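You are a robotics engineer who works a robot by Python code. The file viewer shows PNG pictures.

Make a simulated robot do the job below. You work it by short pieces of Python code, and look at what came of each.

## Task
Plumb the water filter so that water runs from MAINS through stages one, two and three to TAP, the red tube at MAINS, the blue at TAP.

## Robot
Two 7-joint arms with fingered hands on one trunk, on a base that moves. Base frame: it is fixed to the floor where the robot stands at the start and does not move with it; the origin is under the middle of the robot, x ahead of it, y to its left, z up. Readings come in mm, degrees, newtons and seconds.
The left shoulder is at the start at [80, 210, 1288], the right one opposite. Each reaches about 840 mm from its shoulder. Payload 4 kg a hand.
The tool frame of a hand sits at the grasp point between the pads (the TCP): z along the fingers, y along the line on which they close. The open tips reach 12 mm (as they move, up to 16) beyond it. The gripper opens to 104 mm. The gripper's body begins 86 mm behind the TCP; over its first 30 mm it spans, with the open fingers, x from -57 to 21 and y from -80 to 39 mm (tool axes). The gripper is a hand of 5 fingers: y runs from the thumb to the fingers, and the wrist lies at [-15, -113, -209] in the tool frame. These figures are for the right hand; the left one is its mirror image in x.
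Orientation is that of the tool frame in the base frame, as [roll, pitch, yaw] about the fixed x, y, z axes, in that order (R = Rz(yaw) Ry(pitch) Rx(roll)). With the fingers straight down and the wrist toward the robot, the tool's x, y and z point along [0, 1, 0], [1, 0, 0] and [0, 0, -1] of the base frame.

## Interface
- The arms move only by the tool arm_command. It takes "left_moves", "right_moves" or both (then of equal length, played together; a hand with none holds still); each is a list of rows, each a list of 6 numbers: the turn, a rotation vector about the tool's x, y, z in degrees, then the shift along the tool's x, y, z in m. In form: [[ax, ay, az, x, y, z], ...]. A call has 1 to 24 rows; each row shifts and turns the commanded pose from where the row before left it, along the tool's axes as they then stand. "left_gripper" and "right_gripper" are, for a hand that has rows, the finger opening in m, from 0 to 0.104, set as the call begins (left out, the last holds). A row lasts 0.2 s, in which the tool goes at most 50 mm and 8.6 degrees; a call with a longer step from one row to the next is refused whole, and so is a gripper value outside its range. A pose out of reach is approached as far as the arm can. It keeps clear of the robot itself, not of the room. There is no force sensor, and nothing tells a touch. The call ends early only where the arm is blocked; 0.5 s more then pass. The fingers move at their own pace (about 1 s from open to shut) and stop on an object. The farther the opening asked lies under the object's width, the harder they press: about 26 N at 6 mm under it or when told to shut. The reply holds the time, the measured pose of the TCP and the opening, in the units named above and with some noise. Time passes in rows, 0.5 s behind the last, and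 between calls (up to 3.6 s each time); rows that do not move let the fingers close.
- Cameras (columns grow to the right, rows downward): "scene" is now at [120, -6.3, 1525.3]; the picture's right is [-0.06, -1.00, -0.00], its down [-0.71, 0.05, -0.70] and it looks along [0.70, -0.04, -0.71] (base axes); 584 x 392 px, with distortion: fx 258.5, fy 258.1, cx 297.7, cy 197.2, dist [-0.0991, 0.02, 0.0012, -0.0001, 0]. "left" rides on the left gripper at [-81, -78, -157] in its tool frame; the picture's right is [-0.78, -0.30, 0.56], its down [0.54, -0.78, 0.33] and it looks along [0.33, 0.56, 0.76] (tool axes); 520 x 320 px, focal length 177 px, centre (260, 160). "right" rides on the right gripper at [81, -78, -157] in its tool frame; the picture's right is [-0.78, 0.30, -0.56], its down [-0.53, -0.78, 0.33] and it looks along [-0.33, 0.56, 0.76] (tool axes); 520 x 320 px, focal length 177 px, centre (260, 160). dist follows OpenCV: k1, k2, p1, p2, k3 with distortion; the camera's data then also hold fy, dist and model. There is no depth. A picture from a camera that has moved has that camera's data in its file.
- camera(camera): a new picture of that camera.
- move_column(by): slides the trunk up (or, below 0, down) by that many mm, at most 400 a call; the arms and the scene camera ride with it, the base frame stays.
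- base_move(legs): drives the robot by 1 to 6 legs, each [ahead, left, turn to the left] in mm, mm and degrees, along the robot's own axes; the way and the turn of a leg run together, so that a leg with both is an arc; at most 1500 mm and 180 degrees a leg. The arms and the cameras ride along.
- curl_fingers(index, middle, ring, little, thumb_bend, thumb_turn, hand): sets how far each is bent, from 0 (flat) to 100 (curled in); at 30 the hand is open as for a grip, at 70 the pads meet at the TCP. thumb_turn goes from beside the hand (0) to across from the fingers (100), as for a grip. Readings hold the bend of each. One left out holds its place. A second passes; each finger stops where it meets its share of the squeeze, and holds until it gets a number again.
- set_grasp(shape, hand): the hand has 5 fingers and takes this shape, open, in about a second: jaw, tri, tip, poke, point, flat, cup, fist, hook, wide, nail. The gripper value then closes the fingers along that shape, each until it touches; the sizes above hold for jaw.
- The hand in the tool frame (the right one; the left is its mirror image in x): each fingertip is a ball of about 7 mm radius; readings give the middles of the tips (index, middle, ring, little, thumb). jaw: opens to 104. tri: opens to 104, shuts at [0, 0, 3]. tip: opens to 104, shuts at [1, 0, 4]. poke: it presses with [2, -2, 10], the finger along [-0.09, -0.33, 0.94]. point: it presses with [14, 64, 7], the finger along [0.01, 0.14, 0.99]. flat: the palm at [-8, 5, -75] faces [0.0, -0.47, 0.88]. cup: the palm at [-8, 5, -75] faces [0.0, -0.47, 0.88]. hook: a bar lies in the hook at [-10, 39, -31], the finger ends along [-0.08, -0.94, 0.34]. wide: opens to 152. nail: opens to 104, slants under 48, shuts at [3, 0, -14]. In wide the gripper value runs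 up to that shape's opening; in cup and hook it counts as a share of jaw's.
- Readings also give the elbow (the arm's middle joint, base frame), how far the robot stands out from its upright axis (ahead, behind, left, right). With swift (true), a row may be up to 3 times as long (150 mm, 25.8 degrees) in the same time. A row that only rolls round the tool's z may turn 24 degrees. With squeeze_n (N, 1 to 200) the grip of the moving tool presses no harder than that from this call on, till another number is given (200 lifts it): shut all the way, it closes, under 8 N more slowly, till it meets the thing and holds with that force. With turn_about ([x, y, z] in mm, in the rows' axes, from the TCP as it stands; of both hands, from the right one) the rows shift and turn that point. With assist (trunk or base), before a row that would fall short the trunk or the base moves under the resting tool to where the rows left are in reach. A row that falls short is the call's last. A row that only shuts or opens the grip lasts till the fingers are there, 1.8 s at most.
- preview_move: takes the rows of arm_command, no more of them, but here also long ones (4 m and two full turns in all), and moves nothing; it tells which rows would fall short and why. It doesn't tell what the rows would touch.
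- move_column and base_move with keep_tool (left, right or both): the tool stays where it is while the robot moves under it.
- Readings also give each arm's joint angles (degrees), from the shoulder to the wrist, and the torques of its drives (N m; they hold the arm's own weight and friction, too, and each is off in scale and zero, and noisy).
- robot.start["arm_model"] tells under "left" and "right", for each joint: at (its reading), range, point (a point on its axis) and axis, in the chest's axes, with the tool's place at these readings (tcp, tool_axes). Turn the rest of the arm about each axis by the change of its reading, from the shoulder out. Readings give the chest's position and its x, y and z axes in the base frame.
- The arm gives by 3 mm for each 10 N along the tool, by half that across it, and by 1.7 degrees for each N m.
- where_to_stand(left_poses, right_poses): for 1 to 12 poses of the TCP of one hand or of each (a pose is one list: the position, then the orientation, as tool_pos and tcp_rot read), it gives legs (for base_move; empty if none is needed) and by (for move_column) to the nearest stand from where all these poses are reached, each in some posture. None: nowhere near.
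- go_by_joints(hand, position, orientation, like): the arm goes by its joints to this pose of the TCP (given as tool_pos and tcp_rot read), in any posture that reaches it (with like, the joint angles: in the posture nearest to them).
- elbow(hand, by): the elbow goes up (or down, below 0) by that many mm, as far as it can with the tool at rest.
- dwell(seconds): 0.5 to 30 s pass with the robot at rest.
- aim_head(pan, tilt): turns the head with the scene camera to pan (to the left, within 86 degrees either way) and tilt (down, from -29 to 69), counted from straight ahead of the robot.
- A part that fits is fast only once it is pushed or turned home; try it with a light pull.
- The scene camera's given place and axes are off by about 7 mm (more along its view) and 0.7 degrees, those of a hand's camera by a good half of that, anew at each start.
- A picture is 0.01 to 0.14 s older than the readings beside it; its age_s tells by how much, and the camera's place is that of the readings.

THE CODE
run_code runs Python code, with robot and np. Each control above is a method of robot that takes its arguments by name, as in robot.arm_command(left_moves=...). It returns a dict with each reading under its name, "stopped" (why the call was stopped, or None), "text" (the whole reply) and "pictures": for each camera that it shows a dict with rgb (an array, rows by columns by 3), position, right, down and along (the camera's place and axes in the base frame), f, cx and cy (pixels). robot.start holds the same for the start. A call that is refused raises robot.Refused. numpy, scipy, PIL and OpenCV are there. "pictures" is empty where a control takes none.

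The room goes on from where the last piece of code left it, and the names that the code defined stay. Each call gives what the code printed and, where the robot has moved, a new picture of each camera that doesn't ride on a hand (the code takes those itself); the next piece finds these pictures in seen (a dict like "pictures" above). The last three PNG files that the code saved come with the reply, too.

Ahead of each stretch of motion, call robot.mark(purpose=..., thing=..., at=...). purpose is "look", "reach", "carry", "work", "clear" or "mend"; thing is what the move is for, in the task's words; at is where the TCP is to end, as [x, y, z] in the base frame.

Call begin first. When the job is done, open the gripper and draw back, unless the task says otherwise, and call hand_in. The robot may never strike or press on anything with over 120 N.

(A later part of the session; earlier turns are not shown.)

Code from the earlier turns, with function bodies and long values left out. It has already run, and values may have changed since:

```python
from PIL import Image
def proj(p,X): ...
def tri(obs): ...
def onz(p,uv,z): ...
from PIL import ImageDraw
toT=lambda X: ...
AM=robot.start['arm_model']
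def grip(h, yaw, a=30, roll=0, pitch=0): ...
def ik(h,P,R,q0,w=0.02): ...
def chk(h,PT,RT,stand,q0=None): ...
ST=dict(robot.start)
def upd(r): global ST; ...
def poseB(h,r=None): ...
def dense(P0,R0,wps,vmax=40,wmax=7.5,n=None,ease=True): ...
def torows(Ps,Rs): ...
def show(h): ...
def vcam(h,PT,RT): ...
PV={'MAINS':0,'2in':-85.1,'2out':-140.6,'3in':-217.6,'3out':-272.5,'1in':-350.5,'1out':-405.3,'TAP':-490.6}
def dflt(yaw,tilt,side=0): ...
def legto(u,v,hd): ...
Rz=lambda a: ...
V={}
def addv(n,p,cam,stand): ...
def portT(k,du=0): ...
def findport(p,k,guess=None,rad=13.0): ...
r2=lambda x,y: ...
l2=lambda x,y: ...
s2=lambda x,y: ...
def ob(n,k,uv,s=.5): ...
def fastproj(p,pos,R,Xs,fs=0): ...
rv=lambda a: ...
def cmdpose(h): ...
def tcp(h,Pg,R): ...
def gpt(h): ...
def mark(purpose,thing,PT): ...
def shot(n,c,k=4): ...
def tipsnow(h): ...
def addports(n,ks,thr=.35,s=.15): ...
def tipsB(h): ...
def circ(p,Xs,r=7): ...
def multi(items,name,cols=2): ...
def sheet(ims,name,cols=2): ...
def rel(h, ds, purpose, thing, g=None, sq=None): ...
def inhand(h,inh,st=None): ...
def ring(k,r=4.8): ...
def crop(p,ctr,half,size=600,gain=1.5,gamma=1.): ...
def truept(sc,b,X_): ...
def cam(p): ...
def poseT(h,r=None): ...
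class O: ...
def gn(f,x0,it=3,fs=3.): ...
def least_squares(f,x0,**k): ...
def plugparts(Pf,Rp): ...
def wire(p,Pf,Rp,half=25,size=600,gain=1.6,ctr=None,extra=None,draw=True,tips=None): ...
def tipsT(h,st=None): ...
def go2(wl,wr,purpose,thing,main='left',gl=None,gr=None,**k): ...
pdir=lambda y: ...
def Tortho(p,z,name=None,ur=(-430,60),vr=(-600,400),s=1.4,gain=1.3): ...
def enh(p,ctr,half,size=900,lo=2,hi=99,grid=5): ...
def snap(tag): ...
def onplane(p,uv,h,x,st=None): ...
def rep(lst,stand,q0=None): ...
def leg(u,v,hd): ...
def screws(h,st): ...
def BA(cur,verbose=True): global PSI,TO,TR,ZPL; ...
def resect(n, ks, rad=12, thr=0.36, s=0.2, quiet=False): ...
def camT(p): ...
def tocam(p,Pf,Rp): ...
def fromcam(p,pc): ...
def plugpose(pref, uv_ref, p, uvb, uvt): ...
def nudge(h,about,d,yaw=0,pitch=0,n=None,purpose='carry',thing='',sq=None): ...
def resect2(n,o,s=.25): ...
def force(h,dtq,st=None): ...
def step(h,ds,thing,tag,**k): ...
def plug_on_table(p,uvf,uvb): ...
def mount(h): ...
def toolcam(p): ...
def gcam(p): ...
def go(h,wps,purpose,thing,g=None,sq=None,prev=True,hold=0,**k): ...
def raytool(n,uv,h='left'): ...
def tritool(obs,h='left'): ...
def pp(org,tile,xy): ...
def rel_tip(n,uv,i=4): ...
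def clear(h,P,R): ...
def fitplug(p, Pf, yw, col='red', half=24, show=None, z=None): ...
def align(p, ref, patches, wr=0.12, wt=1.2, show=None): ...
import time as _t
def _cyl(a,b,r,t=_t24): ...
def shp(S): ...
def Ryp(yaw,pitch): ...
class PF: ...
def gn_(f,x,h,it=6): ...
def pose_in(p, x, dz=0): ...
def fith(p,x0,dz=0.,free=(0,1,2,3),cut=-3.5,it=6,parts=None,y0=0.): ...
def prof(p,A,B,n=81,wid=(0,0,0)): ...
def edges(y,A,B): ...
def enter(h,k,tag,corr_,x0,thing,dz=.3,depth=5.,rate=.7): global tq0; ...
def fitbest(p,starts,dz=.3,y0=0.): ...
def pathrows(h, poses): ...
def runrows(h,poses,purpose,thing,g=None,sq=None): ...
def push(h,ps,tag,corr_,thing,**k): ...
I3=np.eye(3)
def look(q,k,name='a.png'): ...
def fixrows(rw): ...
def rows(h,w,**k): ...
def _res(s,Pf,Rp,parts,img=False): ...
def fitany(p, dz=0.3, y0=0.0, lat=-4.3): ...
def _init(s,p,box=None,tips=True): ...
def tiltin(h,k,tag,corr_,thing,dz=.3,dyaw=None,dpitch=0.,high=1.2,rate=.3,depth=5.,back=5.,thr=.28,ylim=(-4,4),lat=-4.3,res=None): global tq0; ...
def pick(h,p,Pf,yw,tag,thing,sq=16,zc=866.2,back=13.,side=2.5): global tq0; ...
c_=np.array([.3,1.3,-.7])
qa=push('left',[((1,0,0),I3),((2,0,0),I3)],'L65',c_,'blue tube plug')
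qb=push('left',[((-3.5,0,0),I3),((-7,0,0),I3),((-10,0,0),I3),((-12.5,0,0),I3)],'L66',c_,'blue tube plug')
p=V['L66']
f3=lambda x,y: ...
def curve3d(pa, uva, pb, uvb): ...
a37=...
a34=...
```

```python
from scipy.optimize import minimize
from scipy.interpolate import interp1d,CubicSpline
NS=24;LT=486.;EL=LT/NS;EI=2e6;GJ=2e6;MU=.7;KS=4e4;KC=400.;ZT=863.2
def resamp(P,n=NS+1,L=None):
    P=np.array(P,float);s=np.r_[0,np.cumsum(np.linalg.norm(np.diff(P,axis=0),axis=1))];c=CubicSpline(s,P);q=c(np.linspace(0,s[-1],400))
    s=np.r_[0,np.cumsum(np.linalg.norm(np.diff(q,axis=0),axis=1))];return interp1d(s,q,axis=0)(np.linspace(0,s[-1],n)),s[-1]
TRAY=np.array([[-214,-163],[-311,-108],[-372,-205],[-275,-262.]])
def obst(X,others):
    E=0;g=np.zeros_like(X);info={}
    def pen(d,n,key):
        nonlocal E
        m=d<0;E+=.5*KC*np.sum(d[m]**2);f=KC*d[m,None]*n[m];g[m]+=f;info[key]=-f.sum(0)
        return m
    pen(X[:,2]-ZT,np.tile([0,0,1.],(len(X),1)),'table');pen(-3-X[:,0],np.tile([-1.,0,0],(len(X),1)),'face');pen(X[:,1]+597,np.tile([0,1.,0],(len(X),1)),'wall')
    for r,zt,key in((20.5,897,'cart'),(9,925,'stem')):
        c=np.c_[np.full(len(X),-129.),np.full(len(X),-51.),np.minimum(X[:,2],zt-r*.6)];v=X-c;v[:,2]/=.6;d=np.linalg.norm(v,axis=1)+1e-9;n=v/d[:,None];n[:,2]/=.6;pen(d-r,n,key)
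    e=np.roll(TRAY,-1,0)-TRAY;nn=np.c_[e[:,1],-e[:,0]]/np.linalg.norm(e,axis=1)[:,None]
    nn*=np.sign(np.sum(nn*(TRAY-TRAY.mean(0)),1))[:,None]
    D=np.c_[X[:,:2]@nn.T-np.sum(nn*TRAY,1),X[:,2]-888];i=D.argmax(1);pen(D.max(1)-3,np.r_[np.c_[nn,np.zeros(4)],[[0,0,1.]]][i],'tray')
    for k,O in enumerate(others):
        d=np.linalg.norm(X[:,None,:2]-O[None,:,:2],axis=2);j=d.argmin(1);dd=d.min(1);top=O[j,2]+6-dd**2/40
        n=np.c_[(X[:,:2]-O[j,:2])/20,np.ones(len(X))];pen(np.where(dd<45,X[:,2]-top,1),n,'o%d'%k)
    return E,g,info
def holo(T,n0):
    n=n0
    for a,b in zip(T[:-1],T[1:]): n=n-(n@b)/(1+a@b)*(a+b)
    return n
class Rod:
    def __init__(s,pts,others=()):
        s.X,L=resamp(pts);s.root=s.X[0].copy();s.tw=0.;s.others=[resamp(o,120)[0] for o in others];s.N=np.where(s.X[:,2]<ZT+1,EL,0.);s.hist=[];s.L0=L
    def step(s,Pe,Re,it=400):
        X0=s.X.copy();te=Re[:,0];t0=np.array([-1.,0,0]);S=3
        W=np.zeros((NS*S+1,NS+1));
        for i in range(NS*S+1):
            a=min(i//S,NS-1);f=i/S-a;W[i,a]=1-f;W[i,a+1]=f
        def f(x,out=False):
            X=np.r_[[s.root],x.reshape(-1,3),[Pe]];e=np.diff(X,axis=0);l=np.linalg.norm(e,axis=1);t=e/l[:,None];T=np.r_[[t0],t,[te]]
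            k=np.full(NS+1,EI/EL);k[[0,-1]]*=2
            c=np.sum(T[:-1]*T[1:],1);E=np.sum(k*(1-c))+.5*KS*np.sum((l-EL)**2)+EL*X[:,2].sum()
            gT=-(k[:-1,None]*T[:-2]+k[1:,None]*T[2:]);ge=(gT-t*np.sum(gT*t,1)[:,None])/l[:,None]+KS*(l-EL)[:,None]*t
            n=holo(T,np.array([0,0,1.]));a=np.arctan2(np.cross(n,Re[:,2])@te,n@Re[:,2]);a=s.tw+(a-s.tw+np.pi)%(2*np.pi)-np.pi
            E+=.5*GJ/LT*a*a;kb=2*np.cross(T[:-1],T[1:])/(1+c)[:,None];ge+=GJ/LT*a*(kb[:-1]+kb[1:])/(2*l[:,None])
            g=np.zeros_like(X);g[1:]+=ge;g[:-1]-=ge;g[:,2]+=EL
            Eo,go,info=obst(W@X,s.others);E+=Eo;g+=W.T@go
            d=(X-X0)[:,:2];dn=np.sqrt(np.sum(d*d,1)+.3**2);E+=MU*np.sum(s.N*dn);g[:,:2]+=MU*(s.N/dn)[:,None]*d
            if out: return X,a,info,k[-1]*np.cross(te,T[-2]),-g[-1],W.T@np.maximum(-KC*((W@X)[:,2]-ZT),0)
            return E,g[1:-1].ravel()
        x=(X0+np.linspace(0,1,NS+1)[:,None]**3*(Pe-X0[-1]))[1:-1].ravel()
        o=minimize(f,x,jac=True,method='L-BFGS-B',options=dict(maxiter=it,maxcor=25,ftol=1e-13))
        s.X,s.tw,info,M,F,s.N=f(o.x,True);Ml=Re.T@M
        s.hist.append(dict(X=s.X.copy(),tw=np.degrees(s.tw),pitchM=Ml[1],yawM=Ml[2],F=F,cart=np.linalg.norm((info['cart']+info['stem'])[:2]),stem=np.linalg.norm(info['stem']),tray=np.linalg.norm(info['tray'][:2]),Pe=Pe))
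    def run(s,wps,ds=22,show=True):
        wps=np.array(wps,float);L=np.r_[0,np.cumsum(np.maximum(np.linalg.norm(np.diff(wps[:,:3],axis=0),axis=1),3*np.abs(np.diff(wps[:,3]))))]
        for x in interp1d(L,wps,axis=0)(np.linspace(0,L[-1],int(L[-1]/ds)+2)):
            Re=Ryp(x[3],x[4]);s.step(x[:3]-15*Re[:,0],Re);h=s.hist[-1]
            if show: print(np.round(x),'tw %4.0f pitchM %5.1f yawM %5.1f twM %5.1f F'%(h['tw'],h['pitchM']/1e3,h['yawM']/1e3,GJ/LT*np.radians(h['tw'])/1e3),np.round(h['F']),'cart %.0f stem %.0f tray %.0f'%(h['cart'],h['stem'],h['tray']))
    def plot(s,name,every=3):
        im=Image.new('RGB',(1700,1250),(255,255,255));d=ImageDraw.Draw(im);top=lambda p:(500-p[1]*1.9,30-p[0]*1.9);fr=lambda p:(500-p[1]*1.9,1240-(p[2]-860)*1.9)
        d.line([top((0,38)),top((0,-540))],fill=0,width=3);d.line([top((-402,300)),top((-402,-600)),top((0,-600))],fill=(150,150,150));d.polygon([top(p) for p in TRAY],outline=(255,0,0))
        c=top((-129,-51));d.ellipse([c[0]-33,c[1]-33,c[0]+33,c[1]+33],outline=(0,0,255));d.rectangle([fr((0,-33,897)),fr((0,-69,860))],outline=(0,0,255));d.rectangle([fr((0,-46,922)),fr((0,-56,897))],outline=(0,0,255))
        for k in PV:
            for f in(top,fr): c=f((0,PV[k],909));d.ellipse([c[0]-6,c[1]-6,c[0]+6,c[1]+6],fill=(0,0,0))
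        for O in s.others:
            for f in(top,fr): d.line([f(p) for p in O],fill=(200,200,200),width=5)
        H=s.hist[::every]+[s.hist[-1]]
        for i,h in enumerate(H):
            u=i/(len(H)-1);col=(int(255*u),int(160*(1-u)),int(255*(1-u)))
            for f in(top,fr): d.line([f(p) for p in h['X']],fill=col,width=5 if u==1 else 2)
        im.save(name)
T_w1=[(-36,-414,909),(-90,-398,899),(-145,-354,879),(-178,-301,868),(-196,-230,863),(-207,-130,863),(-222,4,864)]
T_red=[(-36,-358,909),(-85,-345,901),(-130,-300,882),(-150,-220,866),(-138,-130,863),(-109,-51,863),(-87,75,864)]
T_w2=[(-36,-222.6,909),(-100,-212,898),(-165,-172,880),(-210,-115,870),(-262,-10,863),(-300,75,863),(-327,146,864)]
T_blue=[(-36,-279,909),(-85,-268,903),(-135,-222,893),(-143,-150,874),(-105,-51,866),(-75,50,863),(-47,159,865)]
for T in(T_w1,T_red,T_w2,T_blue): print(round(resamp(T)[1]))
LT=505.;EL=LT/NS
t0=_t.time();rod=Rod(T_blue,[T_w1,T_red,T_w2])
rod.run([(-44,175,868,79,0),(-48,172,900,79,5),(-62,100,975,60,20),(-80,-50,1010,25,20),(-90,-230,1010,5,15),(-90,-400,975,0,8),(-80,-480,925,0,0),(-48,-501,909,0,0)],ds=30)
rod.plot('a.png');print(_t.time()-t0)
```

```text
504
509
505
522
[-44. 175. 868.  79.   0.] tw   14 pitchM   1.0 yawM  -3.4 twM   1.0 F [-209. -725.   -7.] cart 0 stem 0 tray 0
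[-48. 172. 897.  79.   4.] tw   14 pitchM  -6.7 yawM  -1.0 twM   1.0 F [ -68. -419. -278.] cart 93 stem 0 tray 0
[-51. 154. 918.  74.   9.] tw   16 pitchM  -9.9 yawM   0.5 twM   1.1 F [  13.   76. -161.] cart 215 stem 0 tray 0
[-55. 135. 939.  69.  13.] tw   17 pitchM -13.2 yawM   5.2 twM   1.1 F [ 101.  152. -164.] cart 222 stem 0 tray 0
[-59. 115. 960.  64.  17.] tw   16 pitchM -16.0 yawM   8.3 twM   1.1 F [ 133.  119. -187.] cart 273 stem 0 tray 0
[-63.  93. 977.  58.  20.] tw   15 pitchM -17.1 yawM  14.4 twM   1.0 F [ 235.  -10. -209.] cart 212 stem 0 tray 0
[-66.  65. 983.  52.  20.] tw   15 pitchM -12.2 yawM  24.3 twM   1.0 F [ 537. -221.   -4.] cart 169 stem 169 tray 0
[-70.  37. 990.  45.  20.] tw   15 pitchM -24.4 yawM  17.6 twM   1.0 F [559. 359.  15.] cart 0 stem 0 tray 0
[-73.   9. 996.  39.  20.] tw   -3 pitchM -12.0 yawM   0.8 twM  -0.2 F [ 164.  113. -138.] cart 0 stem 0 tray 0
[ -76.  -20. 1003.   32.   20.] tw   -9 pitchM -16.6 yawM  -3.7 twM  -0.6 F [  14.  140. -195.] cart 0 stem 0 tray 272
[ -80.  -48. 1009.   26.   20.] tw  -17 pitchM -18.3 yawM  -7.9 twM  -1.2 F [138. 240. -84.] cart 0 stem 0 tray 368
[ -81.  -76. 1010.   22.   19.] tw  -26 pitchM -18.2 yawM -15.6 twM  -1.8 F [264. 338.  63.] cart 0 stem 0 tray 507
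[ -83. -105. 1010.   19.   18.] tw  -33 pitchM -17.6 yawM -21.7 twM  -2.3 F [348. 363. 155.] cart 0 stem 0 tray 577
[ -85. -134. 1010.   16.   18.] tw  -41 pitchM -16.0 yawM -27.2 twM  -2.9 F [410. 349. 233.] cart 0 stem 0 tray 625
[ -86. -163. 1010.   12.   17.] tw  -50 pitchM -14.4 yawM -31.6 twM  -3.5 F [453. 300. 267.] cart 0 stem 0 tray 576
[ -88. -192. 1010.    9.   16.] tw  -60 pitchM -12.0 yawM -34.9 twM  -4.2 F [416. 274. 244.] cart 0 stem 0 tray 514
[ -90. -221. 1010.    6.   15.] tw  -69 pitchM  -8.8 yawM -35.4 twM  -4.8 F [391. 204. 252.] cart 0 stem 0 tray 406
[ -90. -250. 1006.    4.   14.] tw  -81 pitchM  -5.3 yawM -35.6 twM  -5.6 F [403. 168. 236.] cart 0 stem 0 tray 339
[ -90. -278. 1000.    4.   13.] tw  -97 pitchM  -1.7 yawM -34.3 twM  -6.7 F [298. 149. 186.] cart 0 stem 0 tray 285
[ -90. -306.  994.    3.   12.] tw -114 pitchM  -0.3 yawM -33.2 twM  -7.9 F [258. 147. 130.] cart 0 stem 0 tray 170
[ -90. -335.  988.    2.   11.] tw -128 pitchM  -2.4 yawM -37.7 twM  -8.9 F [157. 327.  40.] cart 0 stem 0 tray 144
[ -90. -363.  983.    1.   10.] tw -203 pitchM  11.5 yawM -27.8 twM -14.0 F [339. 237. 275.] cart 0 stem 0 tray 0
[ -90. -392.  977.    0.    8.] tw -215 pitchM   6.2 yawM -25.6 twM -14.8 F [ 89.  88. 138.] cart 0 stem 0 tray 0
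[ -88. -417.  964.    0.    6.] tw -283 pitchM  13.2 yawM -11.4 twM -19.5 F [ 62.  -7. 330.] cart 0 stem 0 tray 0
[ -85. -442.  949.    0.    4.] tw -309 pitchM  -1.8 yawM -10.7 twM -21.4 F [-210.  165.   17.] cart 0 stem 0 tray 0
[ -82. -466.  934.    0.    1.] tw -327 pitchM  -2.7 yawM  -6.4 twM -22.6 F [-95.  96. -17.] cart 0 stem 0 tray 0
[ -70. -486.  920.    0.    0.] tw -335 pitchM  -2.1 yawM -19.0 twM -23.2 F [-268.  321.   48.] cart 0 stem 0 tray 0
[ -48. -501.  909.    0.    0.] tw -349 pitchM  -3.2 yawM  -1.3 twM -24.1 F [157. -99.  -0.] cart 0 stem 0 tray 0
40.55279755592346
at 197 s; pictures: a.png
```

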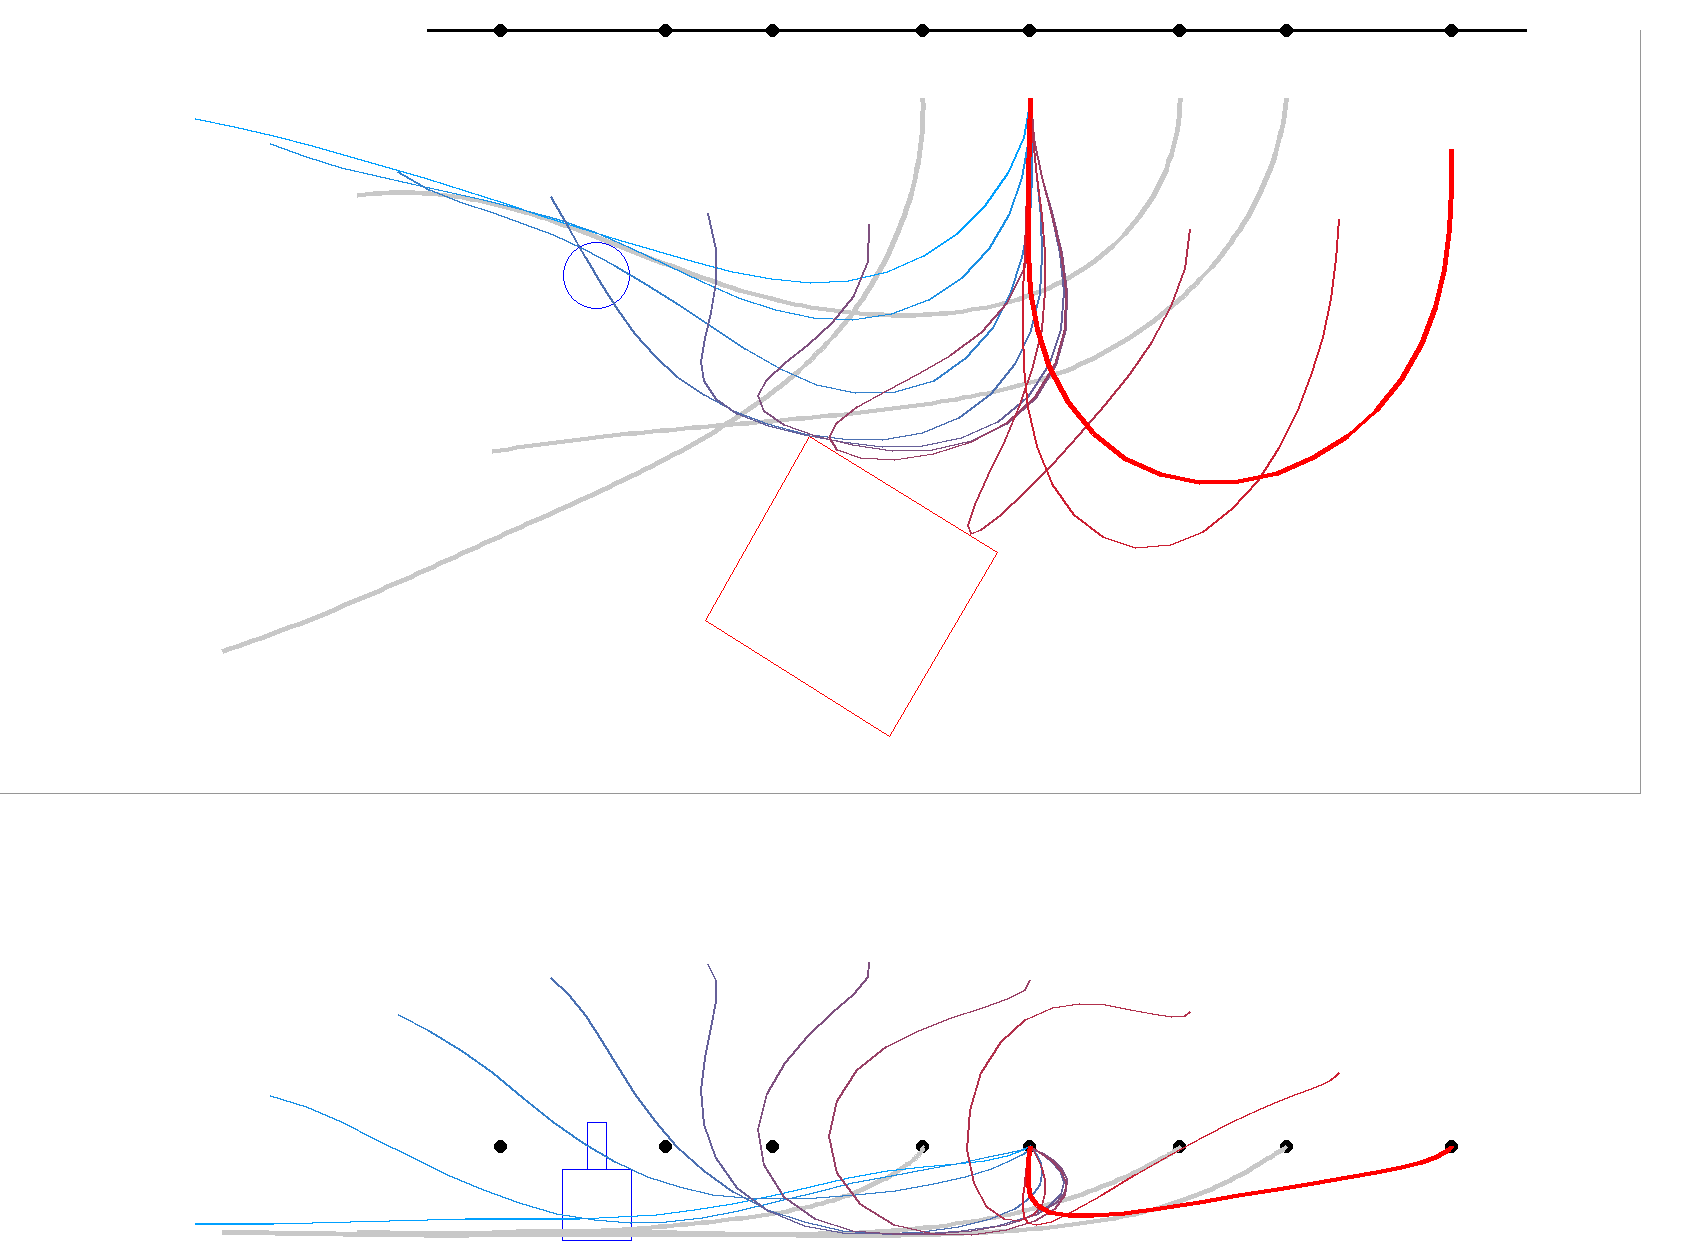

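```python
LT=515.;EL=LT/NS
WB=[(-44,175,868,79,0),(-48,171,900,79,5),(-60,135,1000,70,35),(-72,50,1085,52,48),(-85,-90,1130,15,48),(-90,-260,1125,-25,25),(-85,-400,1060,-30,0),(-75,-480,965,-12,0),(-60,-499,920,0,0),(-48,-501,909,0,0)]
rod=Rod(T_blue,[T_w1,T_red,T_w2]);rod.run(WB,ds=42);rod.plot('a.png',2)
```

```text
[-44. 175. 868.  79.   0.] tw   16 pitchM  -1.3 yawM  -3.7 twM   1.1 F [-52.  -5. -55.] cart 0 stem 0 tray 0
[-49. 168. 907.  78.   7.] tw   17 pitchM  -8.9 yawM  -0.5 twM   1.1 F [  21.   49. -169.] cart 135 stem 0 tray 0
[-53. 155. 945.  75.  18.] tw   17 pitchM -10.2 yawM   1.9 twM   1.1 F [  44.   54. -196.] cart 174 stem 0 tray 0
[-58. 141. 982.  72.  30.] tw   14 pitchM  -9.1 yawM   1.8 twM   1.0 F [  10.   18. -191.] cart 190 stem 0 tray 0
[ -62.  120. 1015.   67.   37.] tw   11 pitchM -11.8 yawM   3.6 twM   0.7 F [  34.   54. -213.] cart 186 stem 0 tray 0
[ -66.   92. 1043.   61.   42.] tw    6 pitchM -16.1 yawM   4.2 twM   0.4 F [  92.  141. -164.] cart 214 stem 0 tray 0
[ -70.   63. 1072.   55.   46.] tw    2 pitchM -14.3 yawM   2.9 twM   0.1 F [185. 191. -23.] cart 264 stem 264 tray 0
[ -74.   30. 1091.   47.   48.] tw   -3 pitchM -17.8 yawM   3.6 twM  -0.2 F [  86.   70. -210.] cart 264 stem 264 tray 0
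[ -77.   -8. 1104.   37.   48.] tw  -11 pitchM -24.9 yawM   0.9 twM  -0.8 F [352. 284. 225.] cart 0 stem 0 tray 0
[ -81.  -46. 1116.   27.   48.] tw  -21 pitchM -32.7 yawM  -4.9 twM  -1.4 F [461. 311. 170.] cart 0 stem 0 tray 0
[ -84.  -84. 1128.   16.   48.] tw  -63 pitchM  -9.4 yawM -11.8 twM  -4.3 F [ -24.  173. -131.] cart 0 stem 0 tray 0
[ -86. -124. 1129.    7.   43.] tw  -76 pitchM -14.5 yawM -15.2 twM  -5.1 F [-173.  266. -449.] cart 0 stem 0 tray 0
[ -87. -164. 1128.   -3.   38.] tw  -88 pitchM -14.7 yawM -14.0 twM  -6.0 F [-176.  185. -340.] cart 0 stem 0 tray 0
[ -88. -205. 1127.  -12.   32.] tw -102 pitchM -15.4 yawM -14.8 twM  -6.9 F [  19.  203. -214.] cart 0 stem 0 tray 0
[ -90. -245. 1125.  -21.   27.] tw -118 pitchM -14.5 yawM -13.3 twM  -8.0 F [ -60.  164. -204.] cart 0 stem 0 tray 0
[ -89. -283. 1115.  -26.   21.] tw -133 pitchM -11.8 yawM -12.7 twM  -9.0 F [122.  49.  -1.] cart 0 stem 0 tray 0
[ -88. -319. 1098.  -27.   14.] tw -153 pitchM -10.5 yawM  -9.0 twM -10.4 F [-169.  206. -123.] cart 0 stem 0 tray 0
[ -87. -355. 1081.  -28.    8.] tw -172 pitchM  -6.3 yawM -12.9 twM -11.7 F [ 73. 138.  44.] cart 0 stem 0 tray 0
[ -85. -392. 1064.  -30.    1.] tw -183 pitchM -13.3 yawM -16.2 twM -12.4 F [-127.  308. -125.] cart 0 stem 0 tray 0
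[ -82. -420. 1036.  -25.    0.] tw -192 pitchM -10.2 yawM -20.5 twM -13.0 F [ 14. 202. -41.] cart 0 stem 0 tray 0
[ -79. -446. 1005.  -20.    0.] tw -204 pitchM  -7.8 yawM -28.1 twM -13.8 F [-16. 335. -72.] cart 0 stem 0 tray 0
[ -76. -472.  975.  -14.    0.] tw -278 pitchM  -0.5 yawM -12.4 twM -18.8 F [  2. -55. -41.] cart 0 stem 0 tray 0
[ -67. -490.  941.   -6.    0.] tw -291 pitchM  -0.5 yawM -18.0 twM -19.8 F [-495.   95.   16.] cart 0 stem 0 tray 0
[ -48. -501.  909.    0.    0.] tw -350 pitchM   3.1 yawM  -2.0 twM -23.7 F [  72. -113.  258.] cart 0 stem 0 tray 0
at 197 s; pictures: a.png
```

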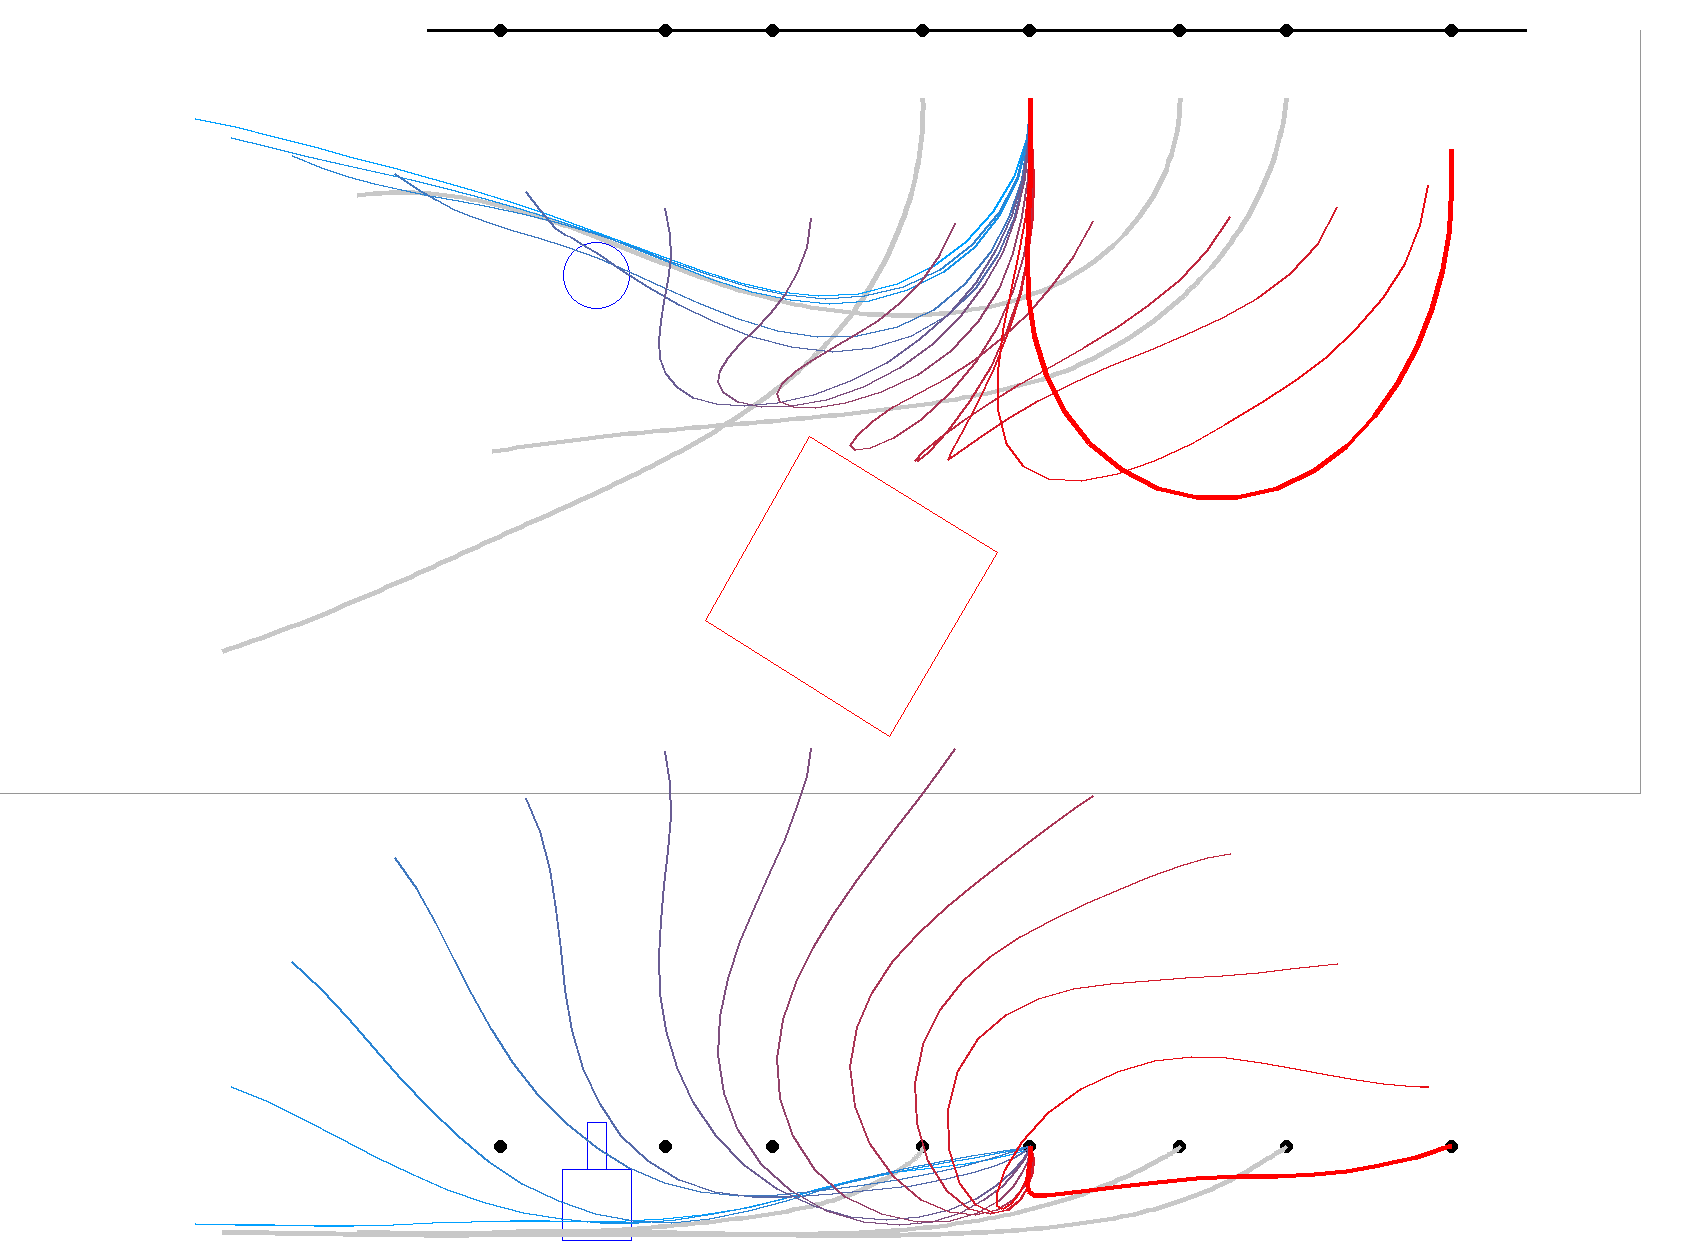

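```python
def seq(h,lst,stand,q0,quiet=False):
    q=np.array(q0,float);lo,hi=np.array(AM[h]['range']).T;worst=1e9;emax=0;dmax=0
    for nm,P,yaw,a,roll,pit in lst:
        q,e,pts=chk(h,P,grip(h,yaw,a,roll,pit),stand,q);mg=np.minimum(q-lo,hi-q).min();d=np.linalg.norm(pts[5]-pts[1]);worst=min(worst,mg);emax=max(emax,e);dmax=max(dmax,d)
        if not quiet: print(' ',nm,'err %.1f'%e,np.round(q),'elb',np.round(pts[3]),'wr',np.round(pts[5]),'d %.0f'%d)
    return round(worst),round(emax,1),round(dmax)
LST=[('blueL',(-44,175,864),79,7,0,0)]+[('b',w[:3],w[3],7,0,w[4]) for w in WB[2:8]]+[('TAP',(-17,-505,906),0,8,11,0),('TAPb',(-14,-505,906),0,22,11,0),('mid',(-100,-200,980),45,7,0,0),('redL',(-83,91,864),78,7,0,0),('MAINS',(-17,-4,906),0,8,0,0),('w1L',(-223,20,864),94,7,0,0),('2in',(-17,-91,906),0,8,0,0),('mid',(-200,20,960),60,7,0,0),('w2L',(-333,161,864),113,7,0,0),('mid',(-200,-60,940),60,7,0,0),('2out',(-17,-148,906),0,8,-4,0)]
q0=[25,20,-43,93,25,-71,-28]
for st in[(-703,v,hd,1250) for v in(-200,-140,-80,-20) for hd in(10,25,40)]:
    print(st,seq('right',LST,st,q0,True))
```

```text
(-703, -200, 10, 1250) (3, np.float64(88.4), 598)
(-703, -200, 25, 1250) (3, np.float64(52.1), 598)
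(-703, -200, 40, 1250) (3, np.float64(19.0), 598)
(-703, -140, 10, 1250) (3, np.float64(62.9), 598)
(-703, -140, 25, 1250) (3, np.float64(29.0), 598)
(-703, -140, 40, 1250) (3, np.float64(0.1), 592)
(-703, -80, 10, 1250) (3, np.float64(41.5), 598)
(-703, -80, 25, 1250) (3, np.float64(7.9), 598)
(-703, -80, 40, 1250) (3, np.float64(0.0), 557)
(-703, -20, 10, 1250) (3, np.float64(22.3), 598)
(-703, -20, 25, 1250) (3, np.float64(0.0), 579)
(-703, -20, 40, 1250) (3, np.float64(0.0), 554)
at 197 s; pictures: none, as the robot has not moved
```

```python
S_=3;WW=np.zeros((NS*S_+1,NS+1))
for i in range(NS*S_+1):
    a=min(i//S_,NS-1);f=i/S_-a;WW[i,a]=1-f;WW[i,a+1]=f
D1=np.diff(np.eye(NS+1),axis=0);D2=np.r_[D1[:1]*1.4,np.diff(D1,axis=0),D1[-1:]*1.4]
from scipy.linalg import solve_triangular
KC=150.
def _cr(a,b): return np.stack([a[...,1]*b[...,2]-a[...,2]*b[...,1],a[...,2]*b[...,0]-a[...,0]*b[...,2],a[...,0]*b[...,1]-a[...,1]*b[...,0]],-1)
def rstep(s,Pe,Re,it=70,free=False):
    X0=s.X.copy();te=Re[:,0];t0=np.array([-1.,0,0]);k=np.full(NS+1,EI/EL);k[[0,-1]]*=2
    def f(x,out=False):
        X=np.concatenate([[s.root],x.reshape(-1,3),[Pe]]);e=X[1:]-X[:-1];l=np.sqrt((e*e).sum(1));t=e/l[:,None];T=np.concatenate([[t0],t,[te]])
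        c=(T[:-1]*T[1:]).sum(1);E=k@(1-c)+.5*KS*((l-EL)**2).sum()+EL*(X[:,2]-860).sum()
        gT=-(k[:-1,None]*T[:-2]+k[1:,None]*T[2:]);ge=(gT-t*(gT*t).sum(1)[:,None])/l[:,None]+KS*(l-EL)[:,None]*t
        n=holo(T,np.array([0,0,1.]));a=np.arctan2(_cr(n,Re[:,2])@te,n@Re[:,2]);a=s.tw+(a-s.tw+np.pi)%(2*np.pi)-np.pi
        E+=.5*GJ/LT*a*a;kb=2*_cr(T[:-1],T[1:])/(1+c)[:,None];ge+=SG*GJ/LT*a*(kb[:-1]+kb[1:])/(2*l[:,None])
        g=np.zeros_like(X);g[1:]+=ge;g[:-1]-=ge;g[:,2]+=EL
        Y=WW@X;Eo,go,info=obst(Y,s.others);E+=Eo;g+=WW.T@go
        d=(X-X0)[:,:2];dn=np.sqrt((d*d).sum(1)+.5**2);E+=MU*(s.N*dn).sum();g[:,:2]+=MU*(s.N/dn)[:,None]*d
        if out:
            m=np.hypot(Y[:,0]+129,Y[:,1]+51)<22;tip=np.linalg.norm((go[m,:2]*(Y[m,2:]-860.5)).sum(0))
            return X,a,info,k[-1]*_cr(te,T[-2]),-g[-1],WW.T@np.maximum(-KC*(Y[:,2]-ZT),0),tip
        return E,g[1:-1].ravel()
    s.f=f;x=(X0+np.linspace(0,1,NS+1)[:,None]**3*(Pe-X0[-1]))[1:-1].ravel()
    for rd in range(4):
        X=np.concatenate([[s.root],x.reshape(-1,3),[Pe]]);t=np.diff(X,axis=0);t/=np.linalg.norm(t,axis=1)[:,None]
        J=np.einsum('ij,ik->ijk',D1,t).reshape(NS,-1)
        H=KS*J.T@J+np.kron(EI/EL**3*D2.T@D2,np.eye(3))+np.diag(np.c_[.5+s.N*.1,.5+s.N*.1,.5+KC*(X[:,2]<ZT+.5)].ravel())
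        Lc=np.linalg.cholesky(H[3:-3,3:-3]);Mi=solve_triangular(Lc,np.eye(len(x)),lower=True).T;x0=x
        def ff(y): E,g=f(x0+Mi@y);return E,Mi.T@g
        o=minimize(ff,np.zeros(len(x)),jac=True,method='L-BFGS-B',options=dict(maxiter=it if rd else 15,maxcor=20,ftol=1e-11));x=x0+Mi@o.x
    s.X,s.tw,info,M,F,N,tip=f(x,True);s.N=.5*s.N+.5*N;Ml=Re.T@M
    s.hist.append(dict(X=s.X.copy(),tw=np.degrees(s.tw),pitchM=Ml[1],yawM=Ml[2],F=F,cart=np.linalg.norm((info['cart']+info['stem'])[:2]),stem=tip/1e3,tray=np.linalg.norm(info['tray'][:2]),Pe=Pe))
Rod.step=rstep
for SG in(1,-1):
    rod=Rod(T_blue,[]);rod.tw=3.;rod.step(np.array([-47,159,900.]),Ryp(79,0),it=1);x=rod.X[1:-1].ravel();E,g=rod.f(x);d=np.random.randn(len(x))*1e-5
    print(SG,(rod.f(x+d)[0]-rod.f(x-d)[0])/2,g@d)
```

```text
1 -0.0003096030923188664 -0.0003096031799009309
-1 -0.0032667268114892067 -0.0035225196661950423
at 197 s; pictures: none, as the robot has not moved
```

```python
SG=1;t0=_t.time()
WB2=[(-44,175,868,79,0),(-46,176,900,79,5),(-50,172,1000,76,28),(-55,135,1100,70,42),(-70,40,1160,55,50),(-85,-100,1160,15,50),(-90,-260,1130,-25,30),(-85,-400,1060,-30,5),(-75,-480,965,-12,0),(-60,-499,920,0,0),(-48,-501,909,0,0)]
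rod=Rod(T_blue,[T_w1,T_red,T_w2]);rod.run(WB2,ds=42);rod.plot('a.png',2);print(_t.time()-t0)
WB3=[(-44,175,868,79,0),(-50,165,885,82,0),(-58,50,895,88,3),(-62,-60,925,88,10),(-80,-140,1010,45,30),(-90,-260,1060,-10,25),(-85,-400,1030,-30,5),(-75,-480,960,-12,0),(-60,-499,920,0,0),(-48,-501,909,0,0)]
rod=Rod(T_blue,[T_w1,T_red,T_w2]);rod.run(WB3,ds=42);rod.plot('b.png',2);print(_t.time()-t0)
```

```text
[-44. 175. 868.  79.   0.] tw   15 pitchM  -2.0 yawM  -2.7 twM   1.0 F [-49. -54. -92.] cart 104 stem 1 tray 0
[-46. 176. 910.  79.   7.] tw   16 pitchM  -9.0 yawM  -0.7 twM   1.1 F [  16.  -23. -182.] cart 97 stem 1 tray 0
[-48. 174. 952.  77.  17.] tw   14 pitchM  -9.0 yawM  -0.3 twM   0.9 F [ -50. -392. -363.] cart 84 stem 1 tray 0
[-50. 172. 993.  76.  26.] tw    9 pitchM  -6.8 yawM  -0.5 twM   0.6 F [ -71. -334. -399.] cart 0 stem 0 tray 0
[ -52.  160. 1033.   74.   33.] tw    5 pitchM  -5.4 yawM  -1.2 twM   0.3 F [ -50. -105. -243.] cart 0 stem 0 tray 0
[ -54.  145. 1072.   72.   38.] tw   -1 pitchM  -5.3 yawM  -0.2 twM  -0.0 F [ -69. -187. -339.] cart 0 stem 0 tray 0
[ -57.  125. 1106.   68.   43.] tw   -6 pitchM  -5.6 yawM   0.5 twM  -0.4 F [ -67. -175. -368.] cart 0 stem 0 tray 0
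[ -62.   90. 1129.   63.   46.] tw  -11 pitchM  -7.9 yawM  -0.4 twM  -0.8 F [ -62.  -91. -350.] cart 0 stem 0 tray 0
[ -68.   55. 1151.   57.   49.] tw  -19 pitchM  -9.3 yawM  -1.4 twM  -1.3 F [ -60.  -40. -341.] cart 0 stem 0 tray 0
[ -73.   16. 1160.   48.   50.] tw  -29 pitchM -10.8 yawM  -2.5 twM  -2.0 F [ -58.    8. -324.] cart 0 stem 0 tray 0
[ -77.  -26. 1160.   36.   50.] tw  -42 pitchM -11.7 yawM  -4.0 twM  -2.9 F [ -57.   48. -307.] cart 0 stem 0 tray 0
[ -82.  -68. 1160.   24.   50.] tw  -57 pitchM -11.5 yawM  -5.3 twM  -3.9 F [ -57.   76. -294.] cart 0 stem 0 tray 0
[ -85. -109. 1158.   13.   49.] tw  -74 pitchM -11.0 yawM  -6.5 twM  -5.0 F [ -59.   99. -283.] cart 0 stem 0 tray 0
[ -87. -150. 1151.    2.   44.] tw  -91 pitchM -10.8 yawM  -7.3 twM  -6.2 F [ -63.  120. -263.] cart 0 stem 0 tray 0
[ -88. -191. 1143.   -8.   39.] tw -110 pitchM -10.0 yawM  -7.2 twM  -7.4 F [ -62.  138. -240.] cart 0 stem 0 tray 0
[ -89. -232. 1135.  -18.   33.] tw -126 pitchM  -9.5 yawM  -5.8 twM  -8.6 F [ -73.  142. -230.] cart 0 stem 0 tray 0
[ -90. -272. 1124.  -25.   28.] tw -141 pitchM  -9.1 yawM  -5.0 twM  -9.6 F [-158.  193. -268.] cart 0 stem 0 tray 0
[ -88. -310. 1105.  -27.   21.] tw -156 pitchM  -8.0 yawM  -3.1 twM -10.6 F [ -74.  116. -161.] cart 0 stem 0 tray 0
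[ -87. -347. 1086.  -28.   14.] tw -173 pitchM  -7.7 yawM  -3.3 twM -11.7 F [-216.  246. -196.] cart 0 stem 0 tray 0
[ -86. -385. 1068.  -29.    8.] tw -195 pitchM  -6.8 yawM   0.0 twM -13.2 F [-162.  150. -123.] cart 0 stem 0 tray 0
[ -83. -416. 1041.  -26.    4.] tw -214 pitchM  -4.0 yawM  -1.1 twM -14.5 F [-326.  268.  -73.] cart 0 stem 0 tray 0
[ -80. -443. 1009.  -20.    2.] tw -243 pitchM  -0.5 yawM   3.0 twM -16.5 F [-353.   81.  -15.] cart 0 stem 0 tray 0
[ -76. -470.  977.  -14.    1.] tw -283 pitchM  -0.6 yawM   8.0 twM -19.2 F [151. -99.  17.] cart 0 stem 0 tray 0
[ -67. -490.  942.   -6.    0.] tw -318 pitchM   0.3 yawM   5.5 twM -21.5 F [-87. -74.  46.] cart 0 stem 0 tray 0
[ -48. -501.  909.    0.    0.] tw -346 pitchM  -0.9 yawM   2.4 twM -23.4 F [-29. -92.  25.] cart 0 stem 0 tray 0
11.392281770706177
[-44. 175. 868.  79.   0.] tw   15 pitchM  -2.0 yawM  -2.7 twM   1.0 F [-49. -54. -92.] cart 104 stem 1 tray 0
[-51. 145. 887.  83.   1.] tw   19 pitchM  -8.8 yawM  -1.9 twM   1.3 F [  58.  175. -153.] cart 159 stem 1 tray 0
[-54. 104. 890.  85.   2.] tw   21 pitchM  -9.7 yawM -21.4 twM   1.4 F [-103.  182. -169.] cart 116 stem 1 tray 0
[-57.  64. 894.  87.   3.] tw   17 pitchM  -8.1 yawM -36.1 twM   1.2 F [-205.  343. -136.] cart 319 stem 6 tray 24
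[-59.  24. 902.  88.   5.] tw    1 pitchM   1.3 yawM -43.3 twM   0.1 F [141. 739.  61.] cart 337 stem 12 tray 543
[-60. -15. 913.  88.   7.] tw   11 pitchM  -4.1 yawM -20.7 twM   0.7 F [641. 717.  99.] cart 0 stem 0 tray 1169
[-62. -55. 924.  88.  10.] tw   19 pitchM  -9.0 yawM -30.6 twM   1.3 F [-81. 267. -82.] cart 0 stem 0 tray 0
[-67. -82. 948.  76.  15.] tw   27 pitchM -15.8 yawM -27.8 twM   1.8 F [ -43.  295. -129.] cart 0 stem 0 tray 3
[ -73. -107.  975.   63.   22.] tw   16 pitchM -15.7 yawM -23.8 twM   1.1 F [  12.  296. -106.] cart 0 stem 0 tray 92
[ -78. -133. 1002.   49.   28.] tw    2 pitchM -14.8 yawM -21.0 twM   0.1 F [ 52. 284. -79.] cart 0 stem 0 tray 174
[ -82. -161. 1019.   35.   29.] tw  -16 pitchM -14.6 yawM -19.5 twM  -1.1 F [   2.  216. -147.] cart 0 stem 0 tray 245
[ -84. -191. 1031.   22.   28.] tw  -38 pitchM -12.4 yawM -19.2 twM  -2.6 F [105. 253. -40.] cart 0 stem 0 tray 281
[ -87. -220. 1044.    8.   27.] tw  -67 pitchM  -8.7 yawM -15.5 twM  -4.6 F [ -52.  216. -134.] cart 0 stem 0 tray 24
[ -89. -250. 1056.   -5.   25.] tw  -87 pitchM  -9.8 yawM -10.8 twM  -5.9 F [-375.  227. -381.] cart 0 stem 0 tray 0
[ -89. -287. 1054.  -14.   21.] tw -113 pitchM  -6.0 yawM -10.1 twM  -7.7 F [ -98.  203. -137.] cart 0 stem 0 tray 0
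[ -88. -327. 1046.  -20.   15.] tw -138 pitchM  -3.3 yawM  -8.3 twM  -9.4 F [124.  90.  -1.] cart 0 stem 0 tray 0
[ -86. -367. 1037.  -25.   10.] tw -168 pitchM  -2.2 yawM  -2.8 twM -11.4 F [-113.  157.  -64.] cart 0 stem 0 tray 0
[ -84. -405. 1026.  -29.    5.] tw -200 pitchM  -1.0 yawM   3.0 twM -13.6 F [-70.  60. -32.] cart 0 stem 0 tray 0
[ -81. -436.  999.  -22.    3.] tw -225 pitchM   2.5 yawM   1.2 twM -15.2 F [-35.   9.  16.] cart 0 stem 0 tray 0
[ -77. -466.  972.  -15.    1.] tw -281 pitchM   1.9 yawM   8.3 twM -19.0 F [-118.  -38.   42.] cart 0 stem 0 tray 0
[ -68. -489.  941.   -6.    0.] tw -317 pitchM   0.8 yawM   5.3 twM -21.5 F [-40. -81.  47.] cart 0 stem 0 tray 0
[ -48. -501.  909.    0.    0.] tw -346 pitchM  -0.8 yawM   2.1 twM -23.4 F [-94. -86.  32.] cart 0 stem 0 tray 0
20.923313856124878
at 197 s; pictures: a.png, b.png
```

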